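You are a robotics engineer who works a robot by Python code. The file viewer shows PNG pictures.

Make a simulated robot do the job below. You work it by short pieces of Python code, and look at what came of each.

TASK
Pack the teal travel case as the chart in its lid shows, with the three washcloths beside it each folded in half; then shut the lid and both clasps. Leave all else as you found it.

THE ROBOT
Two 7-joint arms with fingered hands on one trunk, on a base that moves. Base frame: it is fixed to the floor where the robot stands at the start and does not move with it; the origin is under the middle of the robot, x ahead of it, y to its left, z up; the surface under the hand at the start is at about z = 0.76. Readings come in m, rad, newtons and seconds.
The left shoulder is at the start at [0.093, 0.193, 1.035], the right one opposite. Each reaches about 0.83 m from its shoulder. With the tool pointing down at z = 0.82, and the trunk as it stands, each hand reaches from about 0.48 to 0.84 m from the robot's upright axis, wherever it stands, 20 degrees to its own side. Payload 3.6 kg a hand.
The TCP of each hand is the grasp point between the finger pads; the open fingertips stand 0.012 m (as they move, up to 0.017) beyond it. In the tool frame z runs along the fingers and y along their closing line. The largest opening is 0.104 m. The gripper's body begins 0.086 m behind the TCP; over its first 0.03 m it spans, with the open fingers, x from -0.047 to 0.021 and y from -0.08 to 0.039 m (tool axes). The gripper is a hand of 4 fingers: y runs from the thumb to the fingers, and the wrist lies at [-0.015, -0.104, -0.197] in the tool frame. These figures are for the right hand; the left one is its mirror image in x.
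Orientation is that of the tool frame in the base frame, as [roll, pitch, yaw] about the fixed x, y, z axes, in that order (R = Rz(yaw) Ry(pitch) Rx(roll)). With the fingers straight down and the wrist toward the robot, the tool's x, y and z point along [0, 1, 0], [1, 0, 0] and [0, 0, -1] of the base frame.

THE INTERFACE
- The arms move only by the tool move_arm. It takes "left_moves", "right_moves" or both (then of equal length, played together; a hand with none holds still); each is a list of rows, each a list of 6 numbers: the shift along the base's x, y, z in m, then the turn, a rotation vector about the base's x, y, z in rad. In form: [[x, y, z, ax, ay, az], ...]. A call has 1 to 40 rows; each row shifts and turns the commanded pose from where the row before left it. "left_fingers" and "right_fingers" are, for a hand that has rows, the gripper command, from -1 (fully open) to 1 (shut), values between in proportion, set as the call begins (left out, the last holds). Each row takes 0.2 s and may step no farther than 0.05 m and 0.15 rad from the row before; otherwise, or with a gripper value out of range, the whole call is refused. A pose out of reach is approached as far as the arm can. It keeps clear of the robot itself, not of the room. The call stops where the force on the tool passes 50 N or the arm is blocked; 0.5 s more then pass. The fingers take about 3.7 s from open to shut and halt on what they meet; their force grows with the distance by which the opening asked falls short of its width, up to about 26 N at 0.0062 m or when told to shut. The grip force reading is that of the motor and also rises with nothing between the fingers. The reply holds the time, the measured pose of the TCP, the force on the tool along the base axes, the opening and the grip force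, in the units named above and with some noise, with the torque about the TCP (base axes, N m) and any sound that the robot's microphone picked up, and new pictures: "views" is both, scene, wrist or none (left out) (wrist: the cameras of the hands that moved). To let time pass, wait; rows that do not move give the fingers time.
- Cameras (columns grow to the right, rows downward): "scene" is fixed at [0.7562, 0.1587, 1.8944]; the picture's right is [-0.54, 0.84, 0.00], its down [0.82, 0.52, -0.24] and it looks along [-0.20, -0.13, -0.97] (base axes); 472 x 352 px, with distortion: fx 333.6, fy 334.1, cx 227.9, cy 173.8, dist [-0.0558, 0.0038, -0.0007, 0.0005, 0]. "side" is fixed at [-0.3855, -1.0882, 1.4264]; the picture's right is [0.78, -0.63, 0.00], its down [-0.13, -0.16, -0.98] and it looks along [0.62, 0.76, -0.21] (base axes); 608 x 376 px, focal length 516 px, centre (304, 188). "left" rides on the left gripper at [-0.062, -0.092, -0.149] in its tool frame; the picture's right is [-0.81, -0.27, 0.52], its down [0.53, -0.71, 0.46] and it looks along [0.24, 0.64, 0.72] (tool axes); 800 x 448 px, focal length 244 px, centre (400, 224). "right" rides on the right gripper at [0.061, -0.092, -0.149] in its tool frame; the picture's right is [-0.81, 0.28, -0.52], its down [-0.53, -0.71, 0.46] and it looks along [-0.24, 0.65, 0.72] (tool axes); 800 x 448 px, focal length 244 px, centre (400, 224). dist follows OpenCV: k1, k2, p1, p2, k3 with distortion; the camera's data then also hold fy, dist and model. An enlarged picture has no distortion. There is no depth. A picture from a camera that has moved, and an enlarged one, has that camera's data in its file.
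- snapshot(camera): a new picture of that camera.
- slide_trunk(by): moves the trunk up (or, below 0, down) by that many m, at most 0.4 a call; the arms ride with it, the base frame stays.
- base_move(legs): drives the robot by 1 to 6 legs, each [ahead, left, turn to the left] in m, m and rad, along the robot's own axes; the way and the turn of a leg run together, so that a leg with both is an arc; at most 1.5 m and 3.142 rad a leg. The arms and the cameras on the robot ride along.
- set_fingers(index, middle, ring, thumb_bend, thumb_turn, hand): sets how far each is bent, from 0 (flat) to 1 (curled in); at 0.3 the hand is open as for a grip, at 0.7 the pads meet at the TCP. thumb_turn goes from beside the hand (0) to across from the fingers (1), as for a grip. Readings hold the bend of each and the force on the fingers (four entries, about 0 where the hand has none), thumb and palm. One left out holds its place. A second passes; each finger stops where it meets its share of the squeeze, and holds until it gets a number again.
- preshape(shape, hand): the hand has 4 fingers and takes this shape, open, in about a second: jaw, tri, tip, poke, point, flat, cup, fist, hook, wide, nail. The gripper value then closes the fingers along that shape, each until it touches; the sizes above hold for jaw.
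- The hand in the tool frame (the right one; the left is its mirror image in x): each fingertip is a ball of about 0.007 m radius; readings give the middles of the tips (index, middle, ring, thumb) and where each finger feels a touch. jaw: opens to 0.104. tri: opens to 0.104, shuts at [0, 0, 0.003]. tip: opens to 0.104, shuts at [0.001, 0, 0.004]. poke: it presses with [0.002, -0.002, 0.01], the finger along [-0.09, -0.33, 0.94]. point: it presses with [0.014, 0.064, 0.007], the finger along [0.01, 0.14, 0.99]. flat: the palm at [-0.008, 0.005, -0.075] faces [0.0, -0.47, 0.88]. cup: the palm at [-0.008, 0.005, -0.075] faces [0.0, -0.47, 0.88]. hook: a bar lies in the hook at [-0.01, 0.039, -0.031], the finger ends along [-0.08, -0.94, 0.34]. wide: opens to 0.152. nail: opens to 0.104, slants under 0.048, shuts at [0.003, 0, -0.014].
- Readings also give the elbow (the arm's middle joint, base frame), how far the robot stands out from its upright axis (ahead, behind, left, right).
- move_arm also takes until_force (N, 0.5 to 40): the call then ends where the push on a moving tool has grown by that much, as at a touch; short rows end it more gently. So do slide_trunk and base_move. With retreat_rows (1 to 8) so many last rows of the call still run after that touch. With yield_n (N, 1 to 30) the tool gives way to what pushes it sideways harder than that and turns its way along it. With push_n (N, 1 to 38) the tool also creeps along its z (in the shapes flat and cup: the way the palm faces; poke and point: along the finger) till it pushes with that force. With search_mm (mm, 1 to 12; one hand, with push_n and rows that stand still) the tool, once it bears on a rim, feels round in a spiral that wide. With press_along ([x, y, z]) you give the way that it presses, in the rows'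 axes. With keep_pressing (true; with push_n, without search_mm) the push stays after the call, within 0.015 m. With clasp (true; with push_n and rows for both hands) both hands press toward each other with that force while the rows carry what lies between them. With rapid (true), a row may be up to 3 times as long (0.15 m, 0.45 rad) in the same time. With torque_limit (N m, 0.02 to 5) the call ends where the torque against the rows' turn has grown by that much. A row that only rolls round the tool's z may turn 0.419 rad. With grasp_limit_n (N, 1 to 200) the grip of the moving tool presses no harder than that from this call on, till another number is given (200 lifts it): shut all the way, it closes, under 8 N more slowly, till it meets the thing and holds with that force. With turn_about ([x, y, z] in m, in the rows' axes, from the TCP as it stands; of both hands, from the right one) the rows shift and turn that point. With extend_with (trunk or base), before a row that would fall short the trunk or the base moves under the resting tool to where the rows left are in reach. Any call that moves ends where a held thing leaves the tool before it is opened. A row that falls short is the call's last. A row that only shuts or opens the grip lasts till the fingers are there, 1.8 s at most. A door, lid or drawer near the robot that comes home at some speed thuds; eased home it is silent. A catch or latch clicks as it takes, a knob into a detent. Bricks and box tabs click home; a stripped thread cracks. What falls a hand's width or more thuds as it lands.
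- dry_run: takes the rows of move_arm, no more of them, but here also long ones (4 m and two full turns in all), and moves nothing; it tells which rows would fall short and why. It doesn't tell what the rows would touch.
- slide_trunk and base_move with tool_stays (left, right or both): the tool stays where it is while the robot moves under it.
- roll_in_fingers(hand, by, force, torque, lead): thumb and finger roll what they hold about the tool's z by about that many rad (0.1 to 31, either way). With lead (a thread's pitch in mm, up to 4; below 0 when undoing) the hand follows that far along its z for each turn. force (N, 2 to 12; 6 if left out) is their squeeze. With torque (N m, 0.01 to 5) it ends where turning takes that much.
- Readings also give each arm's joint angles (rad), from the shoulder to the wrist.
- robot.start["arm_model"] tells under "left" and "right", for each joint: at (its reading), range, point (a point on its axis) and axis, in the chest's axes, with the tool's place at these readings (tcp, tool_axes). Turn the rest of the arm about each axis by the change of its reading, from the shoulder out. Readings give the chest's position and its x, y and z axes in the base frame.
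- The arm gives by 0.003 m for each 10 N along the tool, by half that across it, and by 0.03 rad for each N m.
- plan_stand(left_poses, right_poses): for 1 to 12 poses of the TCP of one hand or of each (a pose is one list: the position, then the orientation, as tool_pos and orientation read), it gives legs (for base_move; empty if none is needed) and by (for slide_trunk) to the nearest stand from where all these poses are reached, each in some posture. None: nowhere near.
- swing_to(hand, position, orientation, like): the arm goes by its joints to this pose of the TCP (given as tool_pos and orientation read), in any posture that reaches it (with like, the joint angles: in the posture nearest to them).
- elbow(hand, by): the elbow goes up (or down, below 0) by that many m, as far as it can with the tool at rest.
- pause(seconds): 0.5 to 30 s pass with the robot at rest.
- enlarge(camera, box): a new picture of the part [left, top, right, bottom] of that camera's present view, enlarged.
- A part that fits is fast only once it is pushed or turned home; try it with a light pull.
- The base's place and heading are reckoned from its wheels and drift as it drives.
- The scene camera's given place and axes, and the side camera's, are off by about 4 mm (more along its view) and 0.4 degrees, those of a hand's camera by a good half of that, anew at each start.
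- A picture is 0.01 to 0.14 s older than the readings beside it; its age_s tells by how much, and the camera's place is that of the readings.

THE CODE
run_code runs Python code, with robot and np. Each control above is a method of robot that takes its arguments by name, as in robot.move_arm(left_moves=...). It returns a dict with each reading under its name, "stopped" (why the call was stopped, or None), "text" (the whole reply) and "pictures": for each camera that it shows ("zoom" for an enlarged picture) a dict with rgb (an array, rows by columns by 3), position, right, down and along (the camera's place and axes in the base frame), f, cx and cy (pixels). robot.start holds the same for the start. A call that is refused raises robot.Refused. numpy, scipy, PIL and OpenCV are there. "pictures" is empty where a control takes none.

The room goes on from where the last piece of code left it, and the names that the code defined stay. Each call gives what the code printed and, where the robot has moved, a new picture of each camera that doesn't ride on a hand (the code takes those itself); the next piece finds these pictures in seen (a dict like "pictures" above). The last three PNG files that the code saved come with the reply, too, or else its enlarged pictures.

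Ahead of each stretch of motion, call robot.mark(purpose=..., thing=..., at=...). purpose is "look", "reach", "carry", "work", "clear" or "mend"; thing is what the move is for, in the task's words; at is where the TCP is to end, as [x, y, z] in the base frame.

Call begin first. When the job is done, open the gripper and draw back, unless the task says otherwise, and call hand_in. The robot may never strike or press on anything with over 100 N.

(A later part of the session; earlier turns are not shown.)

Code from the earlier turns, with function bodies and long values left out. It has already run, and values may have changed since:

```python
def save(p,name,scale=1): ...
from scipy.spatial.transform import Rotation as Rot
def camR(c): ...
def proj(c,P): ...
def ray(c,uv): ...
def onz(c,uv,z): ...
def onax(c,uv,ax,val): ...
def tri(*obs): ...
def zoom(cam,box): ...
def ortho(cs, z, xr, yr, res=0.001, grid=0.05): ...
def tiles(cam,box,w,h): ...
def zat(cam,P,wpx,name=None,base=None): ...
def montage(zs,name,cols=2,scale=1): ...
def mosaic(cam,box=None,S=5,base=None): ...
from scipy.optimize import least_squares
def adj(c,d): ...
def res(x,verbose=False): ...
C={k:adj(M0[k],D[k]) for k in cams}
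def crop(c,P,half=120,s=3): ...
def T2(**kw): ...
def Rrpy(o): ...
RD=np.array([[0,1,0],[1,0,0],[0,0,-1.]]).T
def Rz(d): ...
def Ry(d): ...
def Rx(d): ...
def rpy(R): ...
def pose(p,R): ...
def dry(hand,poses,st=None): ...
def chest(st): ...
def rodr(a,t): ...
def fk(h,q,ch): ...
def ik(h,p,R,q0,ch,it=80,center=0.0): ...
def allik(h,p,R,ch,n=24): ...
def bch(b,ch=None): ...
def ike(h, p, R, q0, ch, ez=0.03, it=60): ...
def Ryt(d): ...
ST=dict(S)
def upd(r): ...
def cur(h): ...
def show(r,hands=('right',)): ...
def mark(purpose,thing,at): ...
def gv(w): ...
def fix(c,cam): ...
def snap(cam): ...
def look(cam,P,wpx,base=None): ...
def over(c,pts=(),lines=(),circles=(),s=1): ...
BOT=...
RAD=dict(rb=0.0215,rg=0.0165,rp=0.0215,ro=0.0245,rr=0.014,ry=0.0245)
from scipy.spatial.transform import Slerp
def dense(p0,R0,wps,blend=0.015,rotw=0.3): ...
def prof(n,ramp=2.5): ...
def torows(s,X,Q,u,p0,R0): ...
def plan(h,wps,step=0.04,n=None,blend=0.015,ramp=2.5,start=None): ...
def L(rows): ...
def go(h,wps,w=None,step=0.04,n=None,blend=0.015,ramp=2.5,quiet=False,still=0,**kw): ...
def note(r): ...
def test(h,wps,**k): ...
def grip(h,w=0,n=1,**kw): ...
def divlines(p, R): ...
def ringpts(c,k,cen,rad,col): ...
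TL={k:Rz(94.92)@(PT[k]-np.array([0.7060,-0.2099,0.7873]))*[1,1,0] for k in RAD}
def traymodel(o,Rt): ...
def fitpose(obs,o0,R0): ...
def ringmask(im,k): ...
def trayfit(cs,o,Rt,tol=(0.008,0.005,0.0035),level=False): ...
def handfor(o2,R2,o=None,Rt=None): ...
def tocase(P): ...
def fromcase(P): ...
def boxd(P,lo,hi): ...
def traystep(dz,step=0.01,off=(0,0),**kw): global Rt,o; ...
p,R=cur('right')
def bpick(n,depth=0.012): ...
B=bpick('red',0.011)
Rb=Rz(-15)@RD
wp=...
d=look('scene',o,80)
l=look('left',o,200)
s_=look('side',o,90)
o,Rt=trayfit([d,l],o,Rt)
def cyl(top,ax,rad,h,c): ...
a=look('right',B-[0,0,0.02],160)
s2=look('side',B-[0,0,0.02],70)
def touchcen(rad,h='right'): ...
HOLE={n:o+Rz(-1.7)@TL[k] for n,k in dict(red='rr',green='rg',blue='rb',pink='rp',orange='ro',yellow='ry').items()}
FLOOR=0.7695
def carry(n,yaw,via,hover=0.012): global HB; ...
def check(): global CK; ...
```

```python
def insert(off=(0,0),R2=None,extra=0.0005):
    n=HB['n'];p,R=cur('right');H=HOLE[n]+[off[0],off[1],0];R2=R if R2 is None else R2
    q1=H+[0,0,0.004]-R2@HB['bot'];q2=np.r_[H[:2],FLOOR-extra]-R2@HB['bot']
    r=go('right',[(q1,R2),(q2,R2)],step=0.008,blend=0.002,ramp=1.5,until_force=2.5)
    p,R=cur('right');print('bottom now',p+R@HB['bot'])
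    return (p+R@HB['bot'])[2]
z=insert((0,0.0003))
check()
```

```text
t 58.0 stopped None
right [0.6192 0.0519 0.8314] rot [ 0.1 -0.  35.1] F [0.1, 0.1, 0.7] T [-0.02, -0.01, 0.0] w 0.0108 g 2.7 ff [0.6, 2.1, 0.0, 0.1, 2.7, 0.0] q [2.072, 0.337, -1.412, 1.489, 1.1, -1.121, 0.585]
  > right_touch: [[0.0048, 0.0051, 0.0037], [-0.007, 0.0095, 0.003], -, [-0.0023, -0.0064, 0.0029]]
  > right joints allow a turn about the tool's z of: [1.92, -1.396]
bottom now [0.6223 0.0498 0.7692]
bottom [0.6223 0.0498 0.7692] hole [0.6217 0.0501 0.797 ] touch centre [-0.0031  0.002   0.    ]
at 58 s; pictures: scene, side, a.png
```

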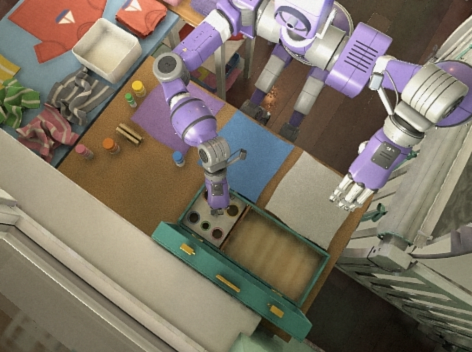

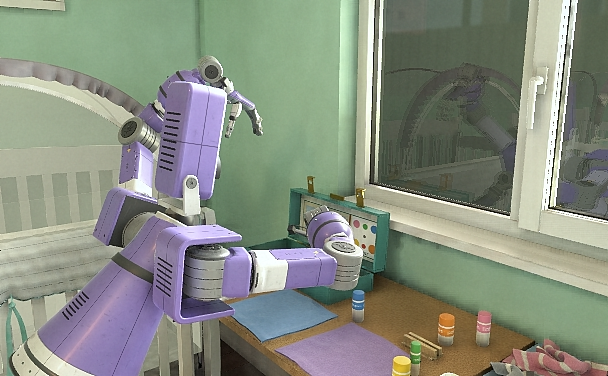

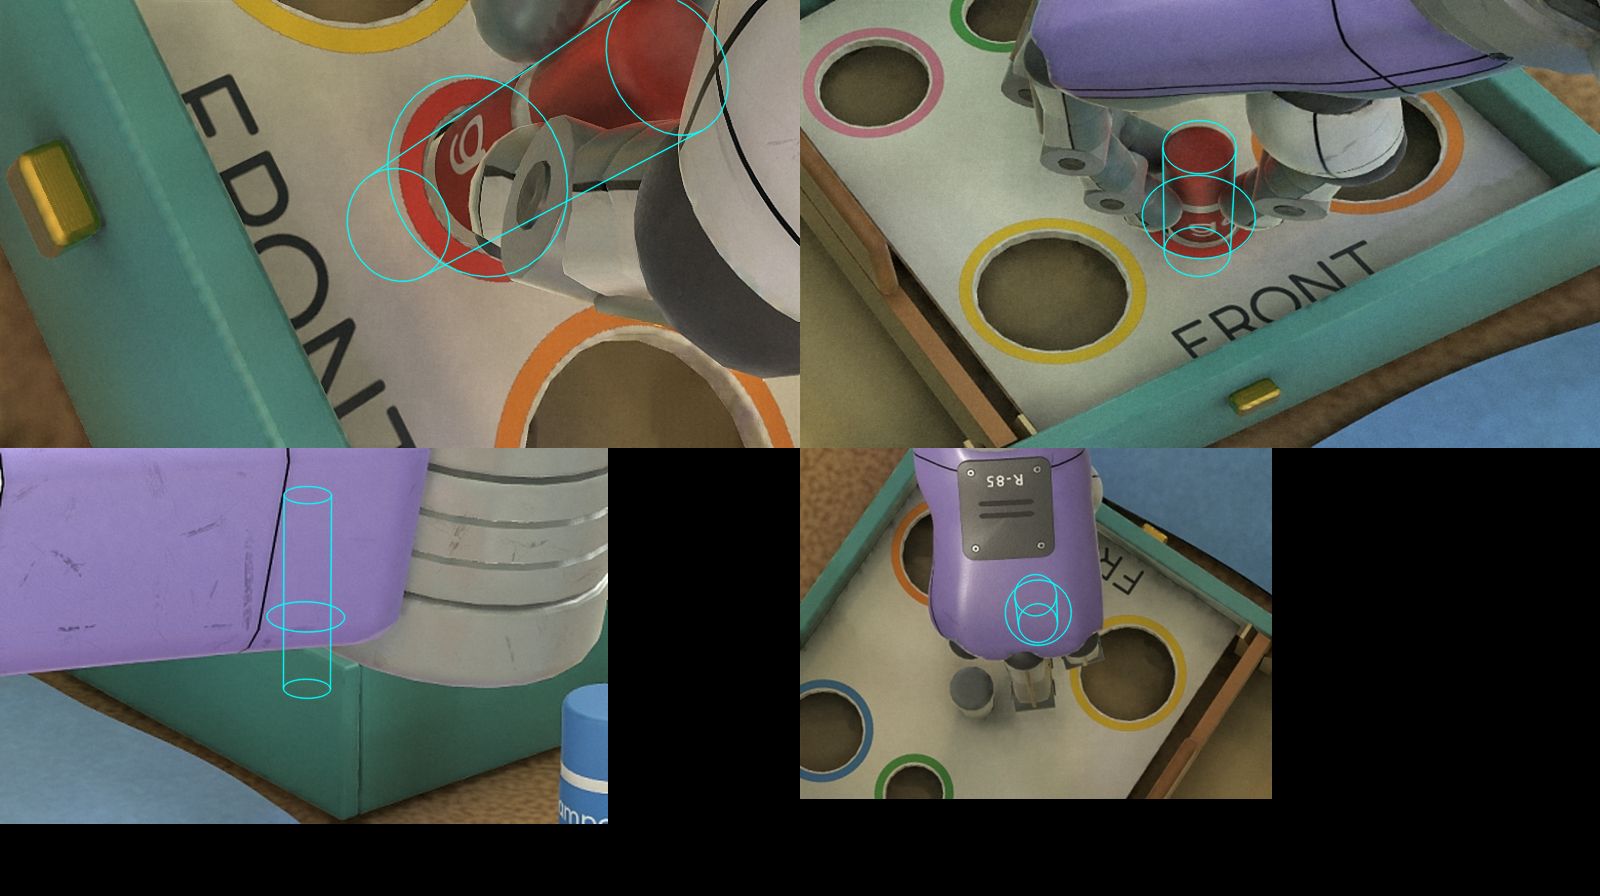

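```python
def release_and_reach(n,yaw,off=(0,0),depth=0.011,relw=None,margin=0.017):
    global B
    p,R=cur('right')
    mark('clear',HB['n']+' bottle',p+[0,0,0.05])
    grip('right',relw or ST['right_gripper_width']+0.012)
    B=bpick(n,depth)+[off[0],off[1],0];Rb=Rz(yaw)@RD
    Rm=Slerp([0,1],Rot.from_matrix([R,Rb]))
    zc=0.905
    mid=p+0.25*(B-p);mid[2]=zc
    mid2=p+0.93*(B-p);mid2[2]=max(zc-0.01,B[2]+0.06)
    wp=[(np.r_[p[:2],max(p[2]+0.04,0.875)],R),(mid,Rm(0.25).as_matrix()),(mid2,Rm(0.95).as_matrix()),(B+[0,0,0.035],Rb),(B,Rb)]
    test('right',wp)
    mark('reach',n+' bottle',B)
    go('right',wp,w=None if False else 2*BOT[n][1]+margin,step=0.042,ramp=4,blend=0.01)
    bcheck(n)
def bcheck(n):
    top=np.r_[B[:2],BOT[n][0][2]]
    global BK
    BK=[look('right',top-[0,0,0.02],220),look('side',top-[0,0,0.02],70),look('scene',top,60)]
    montage([over(z,lines=cyl(top,[0,0,1],BOT[n][1],top[2]-0.76,z)) for z in BK],'a.png')
# open slowly: first lift with the small opening
def release_and_reach(n,yaw,off=(0,0),depth=0.011,margin=0.017):
    global B
    p,R=cur('right')
    mark('clear',HB['n']+' bottle',p+[0,0,0.05])
    w0=ST['right_gripper_width']+0.012
    grip('right',w0)
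    B=bpick(n,depth)+[off[0],off[1],0];Rb=Rz(yaw)@RD
    Rm=Slerp([0,1],Rot.from_matrix([R,Rb]))
    zc=0.905
    mid=p+0.22*(B-p);mid[2]=zc
    mid2=p+0.93*(B-p);mid2[2]=max(zc-0.01,B[2]+0.06)
    wp=[(np.r_[p[:2],max(p[2]+0.04,0.875)],R),(mid,Rm(0.25).as_matrix()),(mid2,Rm(0.95).as_matrix()),(B+[0,0,0.035],Rb),(B,Rb)]
    test('right',wp)
    rows=plan('right',wp,step=0.042,ramp=4,blend=0.01)
    w1=2*BOT[n][1]+margin
    if abs(w1-w0)>0.008:   # change the opening only once the fingers are above the bottles
        k=int(np.argmax(np.cumsum(rows[:,2])+p[2]>0.875))+1
        r=upd(robot.move_arm(right_moves=L(rows[:k])));note(r);rows=rows[k:]
    mark('reach',n+' bottle',B)
    r=upd(robot.move_arm(right_moves=L(rows),right_fingers=gv(w1)));show(r);note(r)
    bcheck(n)
release_and_reach('pink',-18,off=(0.001,-0.003))
```

```text
t 59.3 stopped None
right [0.619  0.052  0.8311] rot [ 0.1 -0.  35.1] F [0.1, 0.1, -0.1] T [-0.01, 0.01, 0.0] w 0.0224 g 0.1 ff [0.0, 0.1, 0.0, 0.0, 0.0, 0.0] q [2.072, 0.337, -1.412, 1.489, 1.1, -1.122, 0.585]
  > left_mean force: [0.03, 0.07, -0.18]
  > right_mean force: [0.12, 0.06, 0.32]
  > right joints allow a turn about the tool's z of: [1.92, -1.396]
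18 rows: every row is in reach
  > right joints allow a turn about the tool's z of: [1.92, -1.396]
t 63.7 stopped None
right [ 0.7286 -0.4471  0.8345] rot [  0.   -0.1 -18.1] F [0.1, 0.1, 0.1] T [-0.02, 0.01, 0.0] w 0.0488 g 0.1 ff [0.1, 0.1, 0.0, 0.1, 0.0, 0.0] q [2.079, 0.756, -1.262, 0.728, 1.157, -1.03, 0.312]
  > right joints allow a turn about the tool's z of: [0.873, -0.349]
at 64 s; pictures: scene, side, a.png
```

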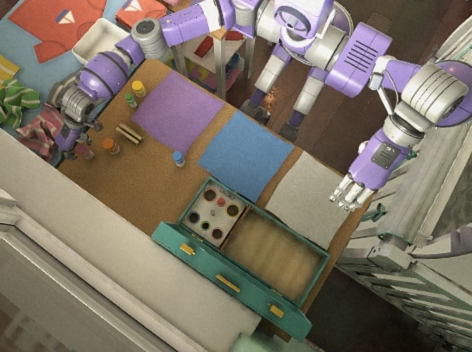

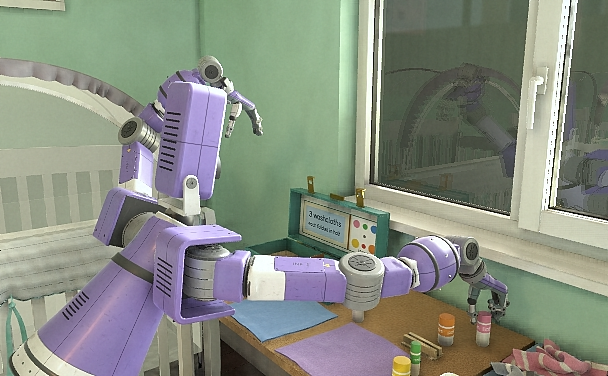

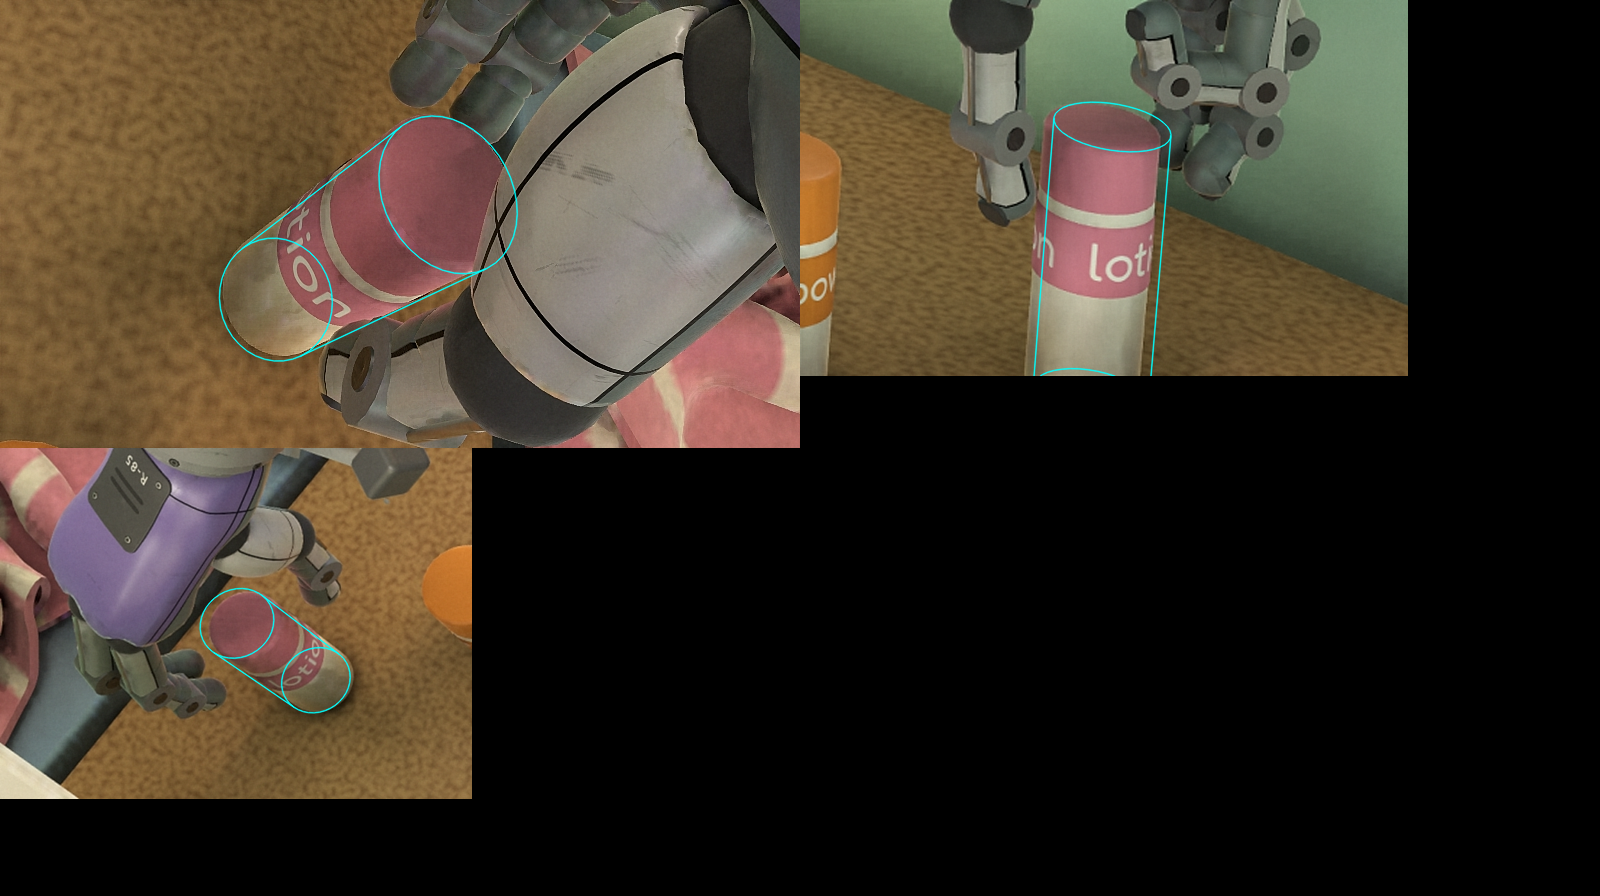

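```python
r=grip('right',0,grasp_limit_n=8)
if sum(t is not None for t in ST['right_touch'])>=3: carry('pink',36,(-0.02,0.04))
```

```text
t 65.4 stopped None
right [ 0.7286 -0.4468  0.8344] rot [  0.   -0.1 -18.1] F [0.1, 0.1, 0.0] T [-0.01, -0.03, 0.01] w 0.0248 g 8.0 ff [4.2, 3.4, 0.0, 0.0, 7.2, 0.1] q [2.077, 0.756, -1.262, 0.731, 1.157, -1.03, 0.312]
  > left_mean force: [0.06, 0.08, -0.1]
  > right_mean force: [0.14, 0.1, 0.12]
  > right_touch: [[0.0073, 0.0151, 0.0046], [-0.0053, 0.0142, 0.0038], -, [-0.0002, -0.0157, 0.0033]]
  > right joints allow a turn about the tool's z of: [0.873, -0.349]
centre in tool [0.0021 0.     0.    ] target [0.7156 0.0923 0.8834]
19 rows: every row is in reach
t 69.9 stopped None
right [0.7152 0.093  0.8833] rot [ 0.2 -0.2 17.8] F [0.0, 0.0, -0.7] T [0.0, -0.02, 0.0] w 0.024 g 8.1 ff [3.9, 3.2, 0.1, 0.0, 7.0, 0.0] q [2.229, -0.068, -1.443, 0.747, 1.171, -1.112, 0.564]
  > right_touch: [[0.0075, 0.0141, 0.0046], [-0.0062, 0.0139, 0.0044], -, [0.0003, -0.0156, 0.0036]]
  > right joints allow a turn about the tool's z of: [0.524, -0.524]
bottom [0.7147 0.0953 0.8089] hole [0.715  0.0943 0.797 ] touch centre [ 0.0009 -0.0001  0.    ]
at 70 s; pictures: scene, side, a.png
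```

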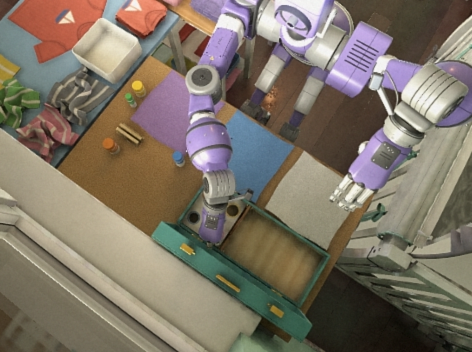

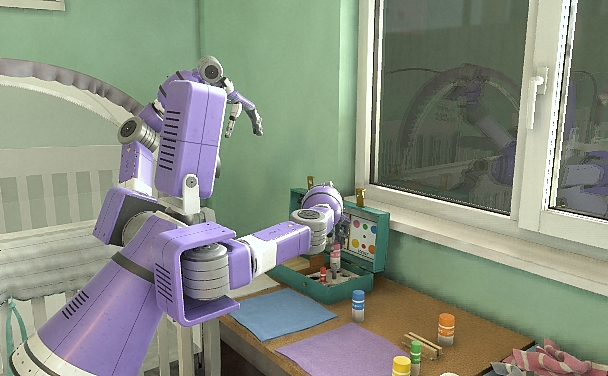

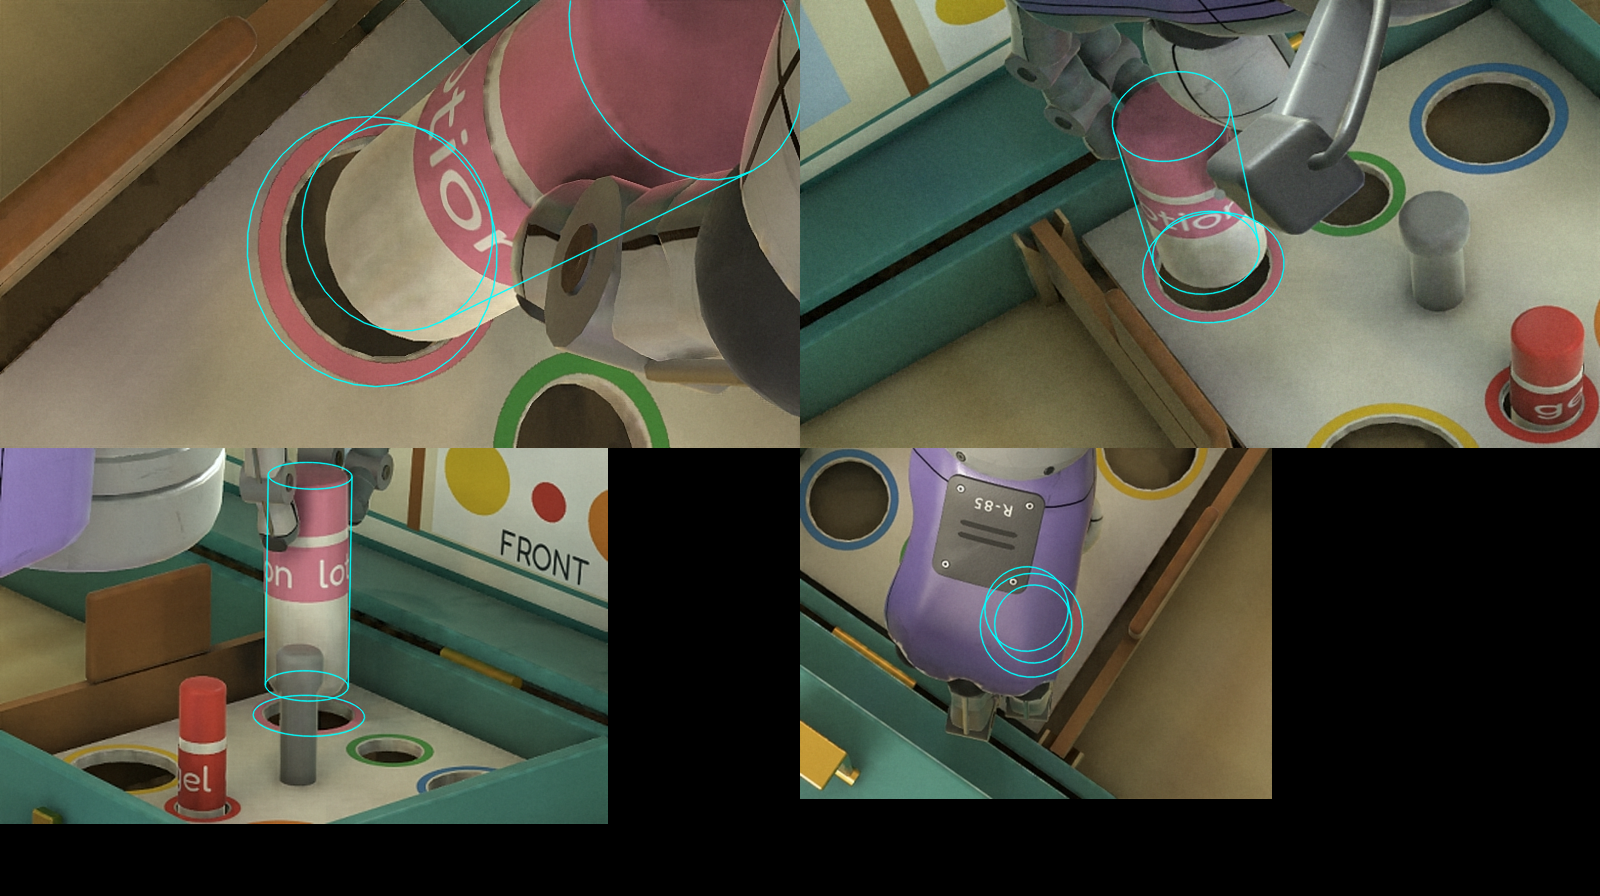

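```python
z=insert((0,0.0015))
if z<0.772: release_and_reach('green',-42,off=(0,-0.002))
```

```text
t 72.7 stopped stopped in row 7 (right hand): the force on the tool changed by as much as was asked; the commanded pose now lies on the row's line, as far along as the tool got
right [0.7158 0.093  0.8442] rot [ 0.2 -0.  17.8] F [0.0, 0.0, 0.2] T [-0.02, -0.02, 0.0] w 0.0248 g 7.9 ff [3.7, 3.8, 0.1, 0.0, 7.9, 0.0] q [2.161, -0.068, -1.457, 0.747, 1.126, -1.061, 0.579]
  > right_touch: [[0.0076, 0.0138, 0.004], [-0.0069, 0.0135, 0.0044], -, [-0.001, -0.0165, 0.0037]]
  > right joints allow a turn about the tool's z of: [0.524, -0.524]
  > stopped in row 7 (right hand): the force on the tool changed by as much as was asked; the commanded pose now lies on the row's line, as far along as the tool got
bottom now [0.715  0.0953 0.7698]
t 74.1 stopped None
right [0.7158 0.093  0.8442] rot [ 0.2 -0.  17.8] F [0.0, 0.0, -0.1] T [-0.01, -0.02, 0.0] w 0.036 g 0.1 ff [0.1, 0.1, 0.1, 0.0, 0.1, 0.2] q [2.161, -0.068, -1.457, 0.747, 1.126, -1.061, 0.579]
  > left_mean force: [0.09, -0.05, -0.08]
  > right_mean force: [0.03, 0.02, 0.08]
  > right joints allow a turn about the tool's z of: [0.524, -0.524]
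19 rows: every row is in reach
t 78.3 stopped None
right [ 0.4842 -0.4243  0.8278] rot [  0.    0.3 -41.9] F [-0.2, -0.1, 0.1] T [0.01, -0.03, 0.02] w 0.038 g 0.0 ff [0.0, 0.0, 0.0, 0.1, 0.0, 0.0] q [2.138, 1.508, -1.539, 2.098, 0.923, -1.401, 1.384]
  > right joints allow a turn about the tool's z of: [1.92, -3.84]
at 78 s; pictures: scene, side, a.png
```

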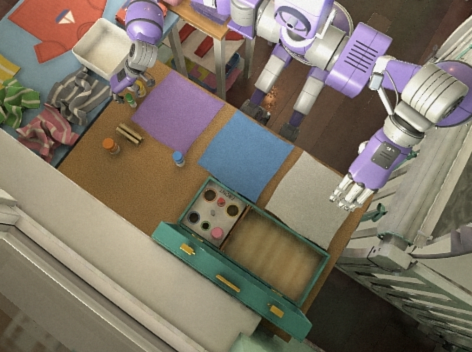

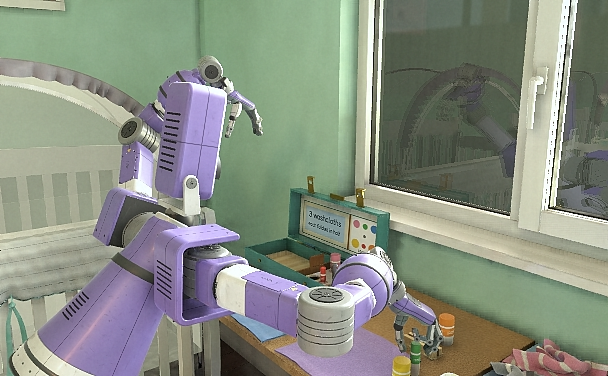

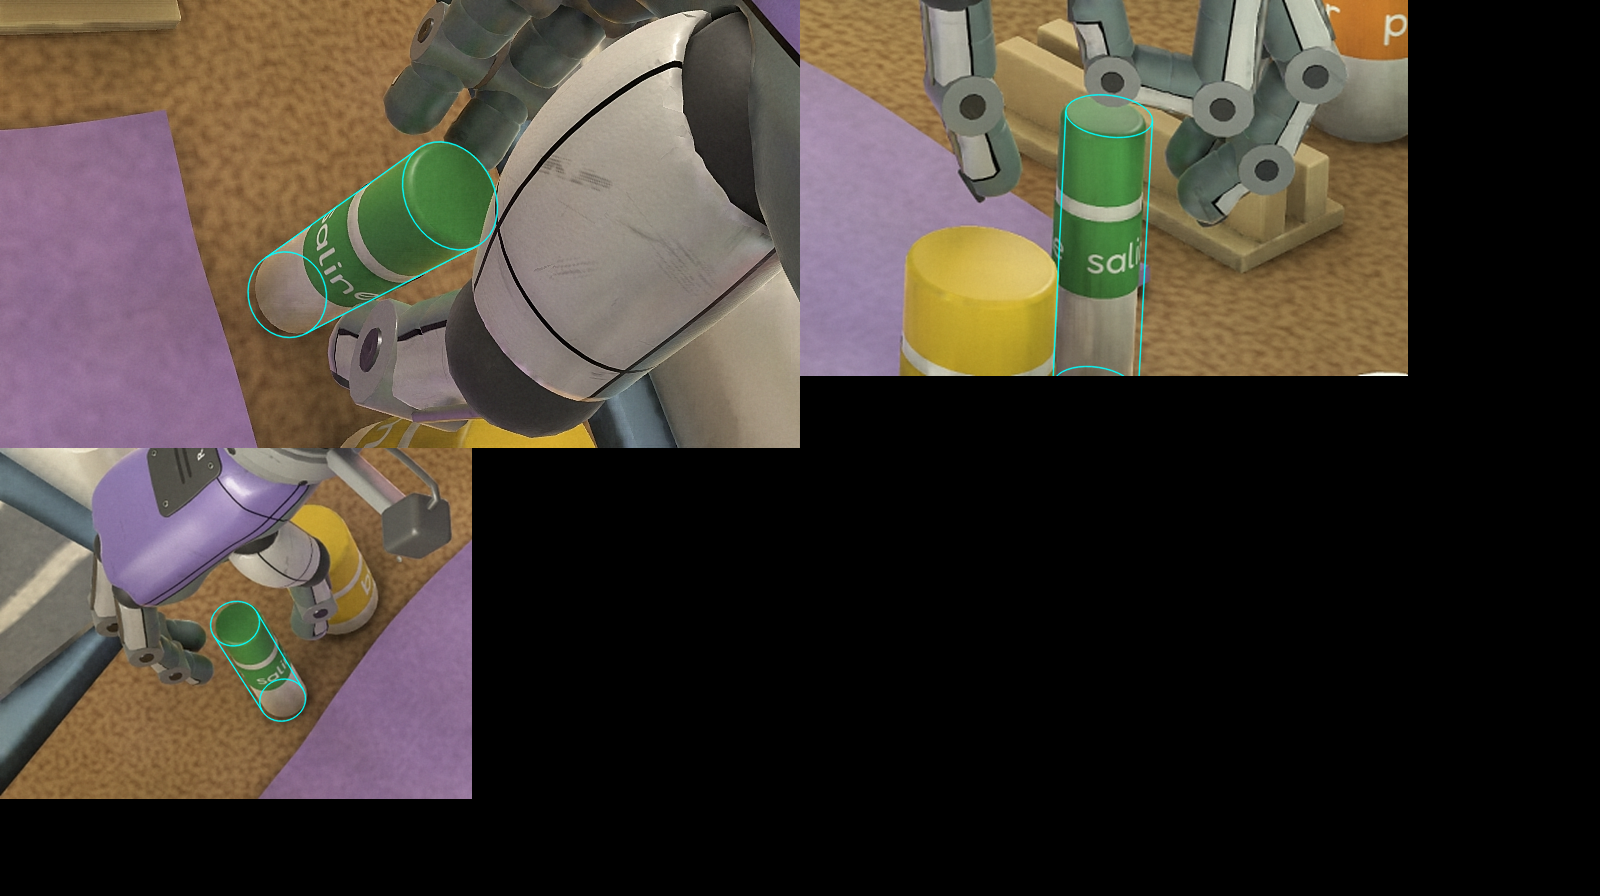

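```python
def touchcen(rad,h='right'):
    T=np.array([t for t in ST[h+'_touch'] if t is not None],float);F=np.array(ST[h+'_fingertips'])[[0,1,3]]
    s=least_squares(lambda c:np.r_[np.linalg.norm(T[:,:2]-c[:2],axis=1)-c[2],np.linalg.norm(F[:,:2]-c[:2],axis=1)-c[3],0.25*c[0]],[0,0.,rad,rad+0.005]);return np.r_[s.x[:2],0]
r=grip('right',0,grasp_limit_n=5)
if sum(t is not None for t in ST['right_touch'])>=3: carry('green',45,(0.02,0.04))
```

```text
t 80.2 stopped None
right [ 0.4842 -0.4239  0.8279] rot [ -0.1   0.3 -41.9] F [-0.2, 0.1, 0.3] T [0.0, 0.0, 0.0] w 0.014 g 3.6 ff [1.2, 2.8, 0.0, 0.0, 4.0, 0.0] q [2.138, 1.508, -1.539, 2.098, 0.923, -1.403, 1.384]
  > left_mean force: [0.13, 0.02, -0.04]
  > right_mean force: [-0.11, 0.07, 0.29]
  > right_touch: [[0.0059, 0.01, 0.0041], [-0.0064, 0.0098, 0.0038], -, [-0.0003, -0.0104, 0.0027]]
  > right joints allow a turn about the tool's z of: [1.92, -3.84]
centre in tool [0.0005 0.0007 0.    ] target [0.7126 0.0465 0.8769]
19 rows: every row is in reach
t 84.5 stopped None
right [0.7121 0.0469 0.8762] rot [-0.3 -0.   2.7] F [-0.1, 0.2, -0.3] T [-0.02, -0.02, 0.0] w 0.0168 g 5.1 ff [1.9, 3.8, 0.0, 0.0, 4.9, 0.0] q [2.213, 0.042, -1.463, 0.932, 1.023, -1.246, 0.899]
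  > right_touch: [[0.0051, 0.01, 0.0032], [-0.0076, 0.0098, 0.0048], -, [-0.0005, -0.01, 0.0032]]
  > right joints allow a turn about the tool's z of: [0.524, -1.047]
bottom [0.7131 0.0473 0.8083] hole [0.7132 0.0471 0.797 ] touch centre [-0.0009  0.0005  0.    ]
at 85 s; pictures: scene, side, a.png
```

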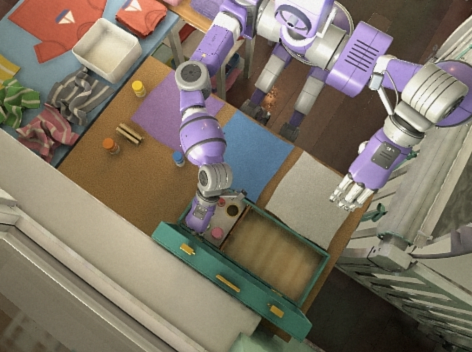

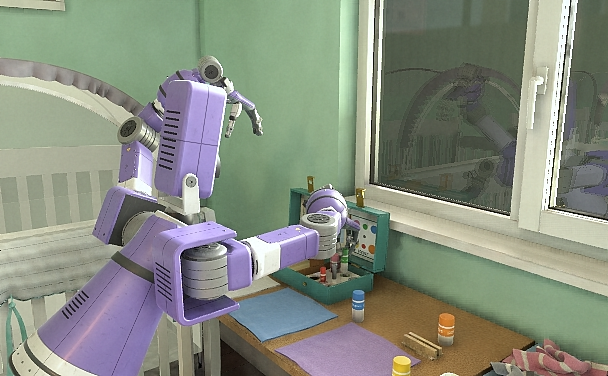

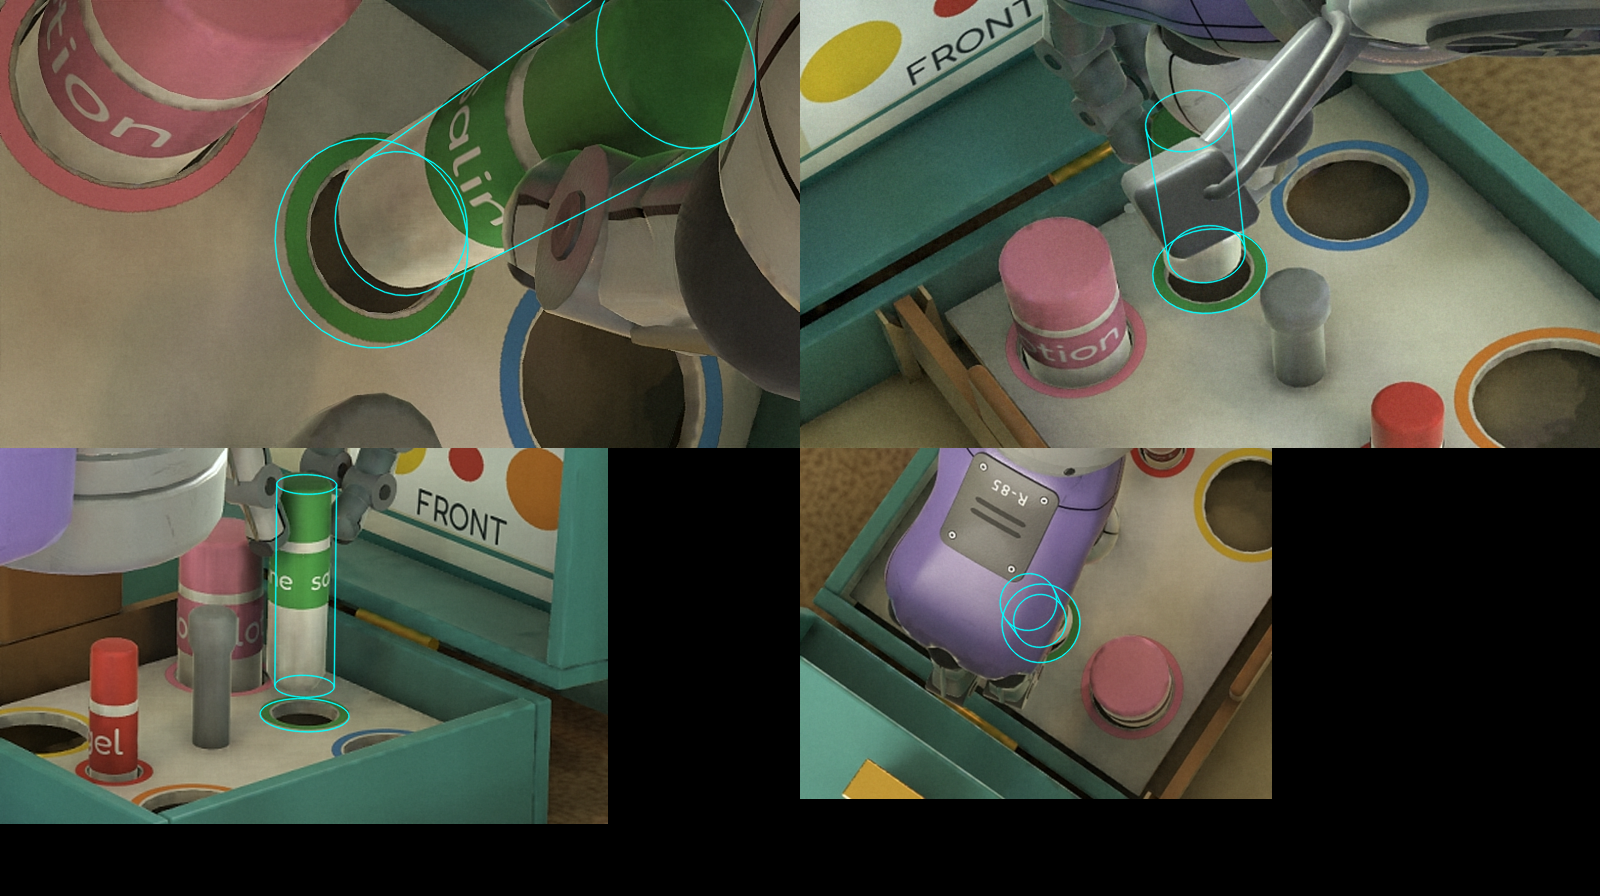

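```python
z=insert((0.0012,-0.0017))
if z<0.772: release_and_reach('blue',-5,off=(0,-0.0005))
```

```text
t 86.7 stopped None
right [0.7137 0.0446 0.8377] rot [-0.3  0.   3.2] F [0.2, 0.2, -0.3] T [-0.03, 0.01, -0.01] w 0.0168 g 5.2 ff [2.1, 3.8, 0.1, 0.1, 4.8, 0.0] q [2.147, 0.051, -1.478, 0.939, 0.976, -1.192, 0.915]
  > right_touch: [[0.0051, 0.01, 0.0031], [-0.0066, 0.01, 0.0046], -, [-0.0014, -0.0102, 0.0023]]
  > right joints allow a turn about the tool's z of: [0.524, -0.873]
bottom now [0.7147 0.045  0.7698]
t 88.2 stopped None
right [0.7136 0.0446 0.8377] rot [-0.3  0.   3.2] F [0.1, 0.1, 0.0] T [-0.02, 0.01, 0.0] w 0.0268 g 0.0 ff [0.0, 0.1, 0.0, 0.1, 0.1, 0.1] q [2.145, 0.051, -1.478, 0.939, 0.976, -1.192, 0.915]
  > left_mean force: [0.14, 0.05, 0.01]
  > right_mean force: [0.14, 0.23, 0.13]
  > right joints allow a turn about the tool's z of: [0.524, -0.873]
11 rows: every row is in reach
  > right joints allow a turn about the tool's z of: [0.698, -1.047]
t 91.5 stopped None
right [ 0.5732 -0.1531  0.8357] rot [ 0.1 -0.1 -5. ] F [-0.2, 0.1, -0.2] T [-0.02, -0.05, -0.01] w 0.048 g 0.0 ff [0.0, 0.1, 0.1, 0.0, 0.1, 0.0] q [2.112, 0.85, -1.485, 1.988, 0.915, -1.396, 1.265]
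  > right joints allow a turn about the tool's z of: [2.443, -3.491]
at 91 s; pictures: scene, side, a.png
```

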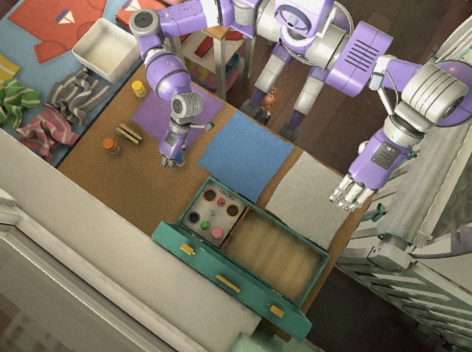

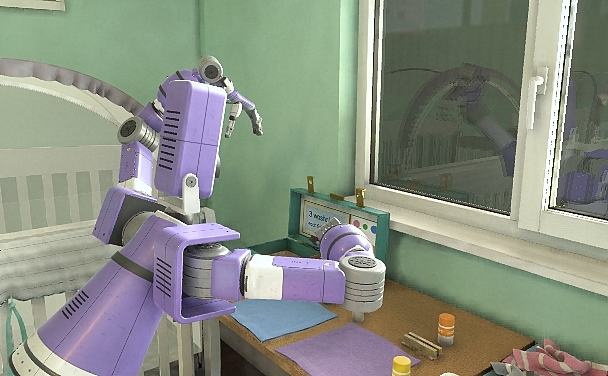

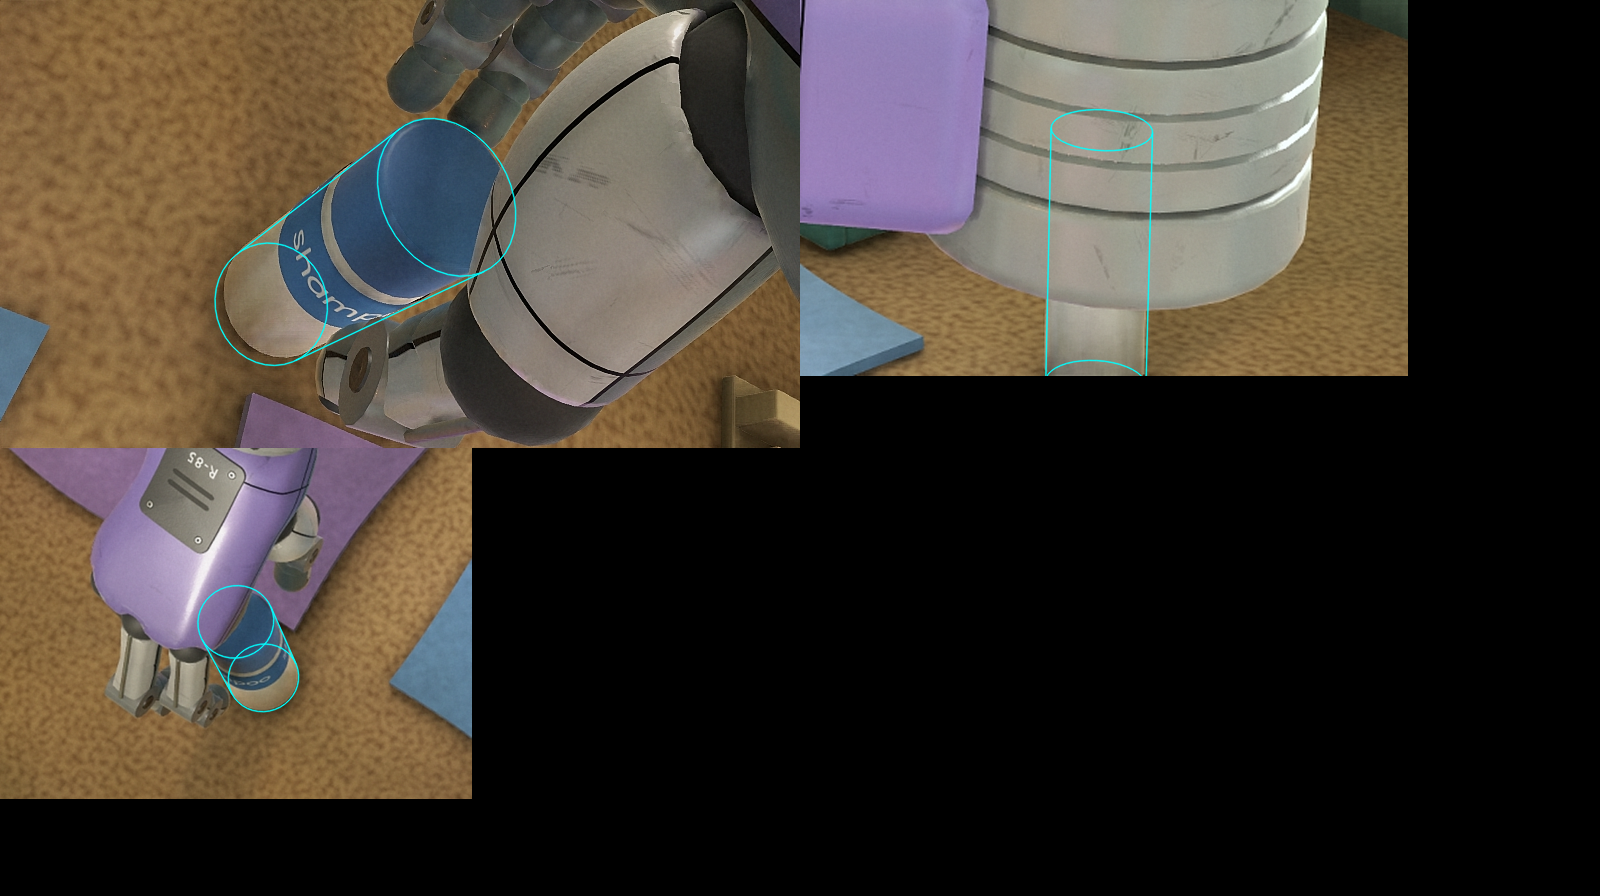

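```python
def carry(n,yaw,via,hover=0.012,app=(-0.004,-0.05),zb=0.872):
    global HB
    p,R=cur('right');c=touchcen(BOT[n][1]);hb=p[2]-0.76
    HB=dict(n=n,c=c,hb=hb,bot=c+R.T@np.array([0,0,-hb]),ax=R.T@np.array([0,0,1.]))
    Rq=Rz(yaw)@R;H=HOLE[n]
    q=H+[0,0,hover]-Rq@HB['bot'];zc=zb+hb
    print('centre in tool',c,'target',q)
    wp=[(p+[0,0,0.05],R),([p[0]+via[0],p[1]+via[1],zc],Rz(yaw*0.15)@R),([q[0]+app[0],q[1]+app[1],zc],Rz(yaw*0.9)@R),([q[0],q[1],zc-0.025],Rq),(q,Rq)]
    test('right',wp)
    mark('carry',n+' bottle',q-[0,0,hover+0.0275])
    r=go('right',wp,step=0.042,ramp=4,blend=0.012)
    check()
r=grip('right',0,grasp_limit_n=8)
if sum(t is not None for t in ST['right_touch'])>=3: carry('blue',5,(0.03,0.04),app=(-0.035,-0.015),zb=0.86)
```

```text
t 93.2 stopped None
right [ 0.5732 -0.1529  0.8355] rot [ 0.1 -0.  -5. ] F [-0.1, 0.2, 0.0] T [-0.02, -0.04, -0.01] w 0.0228 g 7.4 ff [4.6, 4.1, 0.1, 0.0, 8.5, 0.0] q [2.112, 0.848, -1.485, 1.988, 0.915, -1.396, 1.265]
  > left_mean force: [0.16, -0.15, 0.07]
  > right_mean force: [-0.06, 0.12, 0.06]
  > right_touch: [[0.0059, 0.0146, 0.0042], [-0.0063, 0.0157, 0.004], -, [-0.0011, -0.0145, 0.0029]]
  > right joints allow a turn about the tool's z of: [2.443, -3.491]
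centre in tool [-0.0011  0.0008  0.    ] target [0.7113 0.001  0.8845]
10 rows: every row is in reach
t 95.8 stopped None
right [0.7113 0.0012 0.8849] rot [-0.1  0.2 -0.3] F [0.0, 0.1, -0.6] T [-0.02, -0.01, 0.0] w 0.0228 g 8.2 ff [4.5, 4.2, 0.1, 0.1, 8.4, 0.0] q [2.232, 0.171, -1.468, 1.063, 1.035, -1.285, 0.942]
  > right_touch: [[0.0055, 0.0146, 0.004], [-0.0059, 0.0165, 0.0045], -, [-0.0012, -0.0155, 0.0022]]
  > right joints allow a turn about the tool's z of: [0.698, -1.047]
bottom [ 0.7118 -0.0002  0.8094] hole [ 0.7121 -0.0001  0.797 ] touch centre [-0.0015  0.0004  0.    ]
at 96 s; pictures: scene, side, a.png
```

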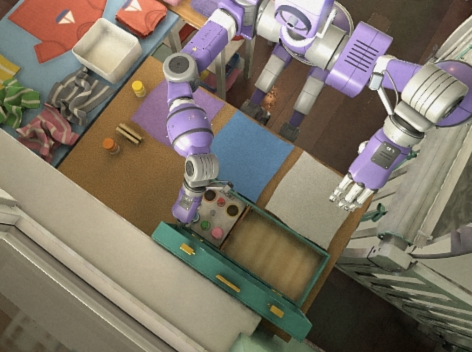

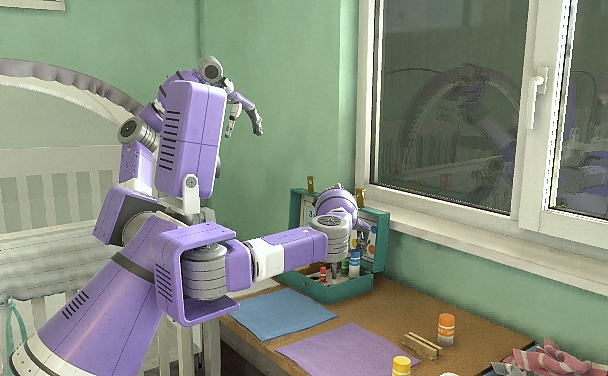

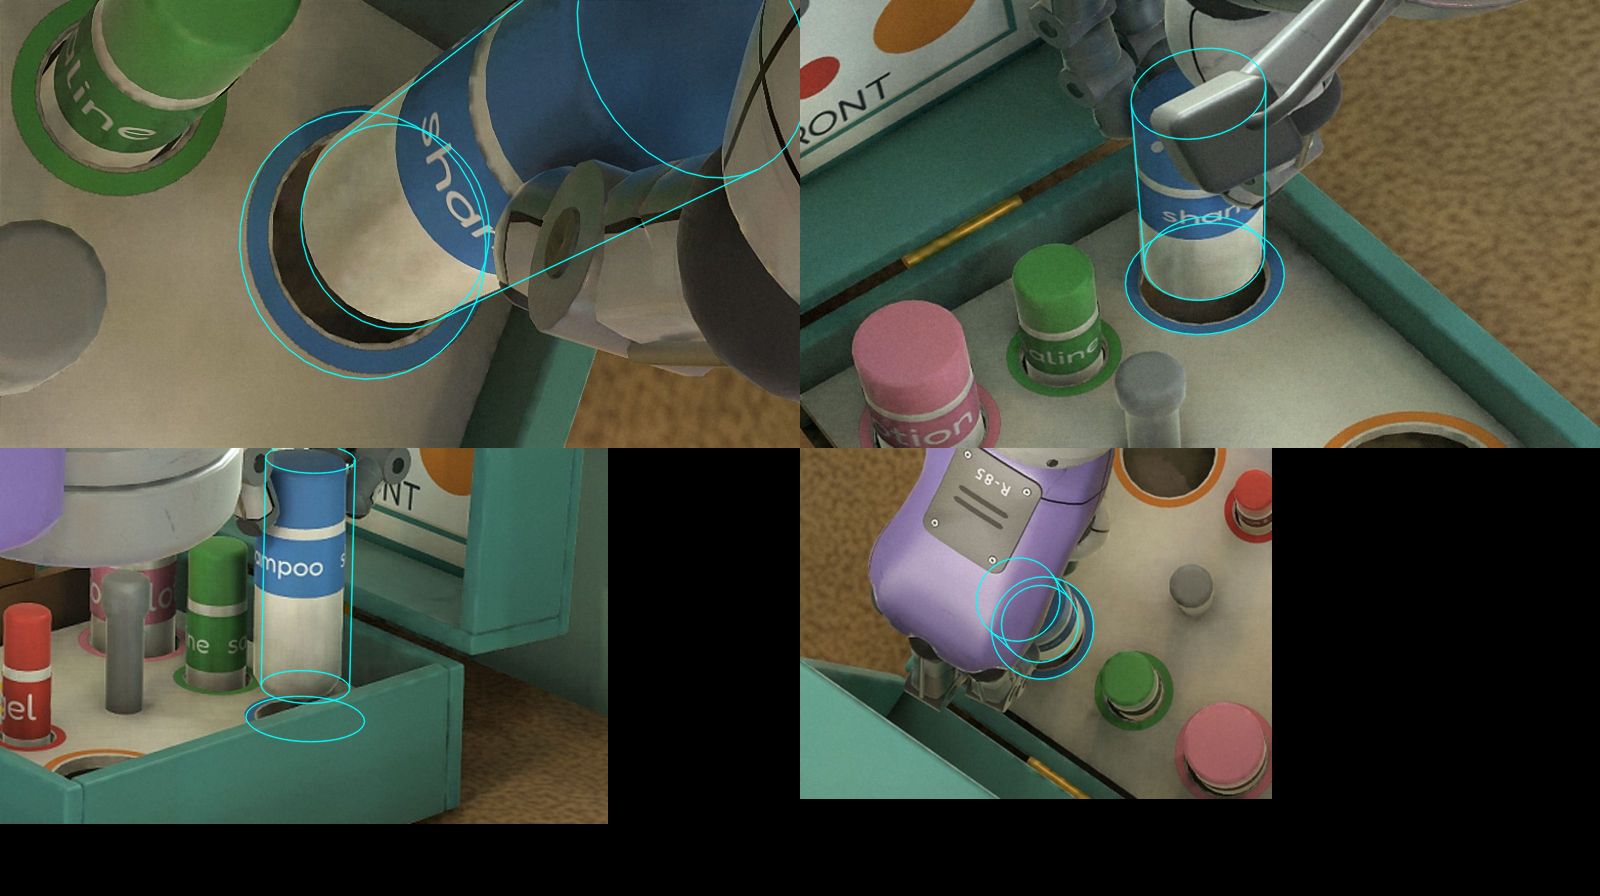

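```python
def release_and_reach(n,yaw,off=(0,0),depth=0.011,margin=0.017,back=0):
    global B
    p,R=cur('right')
    mark('clear',HB['n']+' bottle',p+[0,0,0.05])
    w0=ST['right_gripper_width']+0.014
    grip('right',w0)
    B=bpick(n,depth)+[off[0],off[1],0];Rb=Rz(yaw)@RD
    Rm=Slerp([0,1],Rot.from_matrix([R,Rb]))
    zc=0.905
    mid=p+0.22*(B-p);mid[2]=zc
    mid2=p+0.93*(B-p);mid2[2]=max(zc-0.02,B[2]+0.06)
    wp=[(np.r_[p[:2],max(p[2]+0.04,0.875)],R)]+([(np.r_[p[0]-back,p[1]-0.004,0.9],R)] if back else [])+[(mid,Rm(0.25).as_matrix()),(mid2,Rm(0.95).as_matrix()),(B+[0,0,0.035],Rb),(B,Rb)]
    test('right',wp)
    rows=plan('right',wp,step=0.042,ramp=4,blend=0.01)
    w1=2*BOT[n][1]+margin
    if w1-w0>0.02:
        k=int(np.argmax(np.cumsum(rows[:,2])+p[2]>0.875))+1
        r=upd(robot.move_arm(right_moves=L(rows[:k])));note(r);rows=rows[k:]
    mark('reach',n+' bottle',B)
    r=upd(robot.move_arm(right_moves=L(rows),right_fingers=gv(w1)));show(r);note(r)
    bcheck(n)
z=insert((0.002,-0.0007))
if z<0.772: release_and_reach('yellow',-15,off=(0,-0.001),depth=0.010,back=0.035,margin=0.015)
```

```text
t 98.1 stopped None
right [0.7134 0.0007 0.8453] rot [-0.1  0.1 -0.3] F [0.0, -0.1, 1.2] T [-0.02, 0.0, -0.01] w 0.0228 g 8.2 ff [4.6, 4.6, 0.1, 0.0, 8.8, 0.0] q [2.162, 0.173, -1.484, 1.063, 0.983, -1.23, 0.967]
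  > right_touch: [[0.0058, 0.0148, 0.0046], [-0.0055, 0.0163, 0.0036], -, [-0.0004, -0.015, 0.0031]]
  > right joints allow a turn about the tool's z of: [0.698, -1.047]
bottom now [ 0.7141 -0.0007  0.7698]
t 99.5 stopped None
right [0.7134 0.0008 0.8446] rot [-0.1  0.2 -0.3] F [0.0, 0.2, -0.1] T [-0.02, -0.01, -0.01] w 0.0348 g 0.0 ff [0.1, 0.1, 0.0, 0.1, 0.0, 0.0] q [2.161, 0.173, -1.484, 1.063, 0.983, -1.23, 0.967]
  > left_mean force: [0.02, -0.05, 0.07]
  > right_mean force: [0.06, 0.05, 0.68]
  > right joints allow a turn about the tool's z of: [0.698, -1.047]
18 rows: every row is in reach
t 103.7 stopped None
right [ 0.4282 -0.4299  0.811 ] rot [  0.2  -0.1 -14.9] F [0.0, 0.1, -0.1] T [-0.02, -0.02, 0.0] w 0.0492 g 0.0 ff [0.1, 0.1, 0.0, 0.1, 0.1, 0.0] q [2.066, 1.808, -1.571, 2.204, 1.056, -0.963, 0.836]
  > right joints allow a turn about the tool's z of: [2.269, -3.491]
at 104 s; pictures: scene, side, a.png
```

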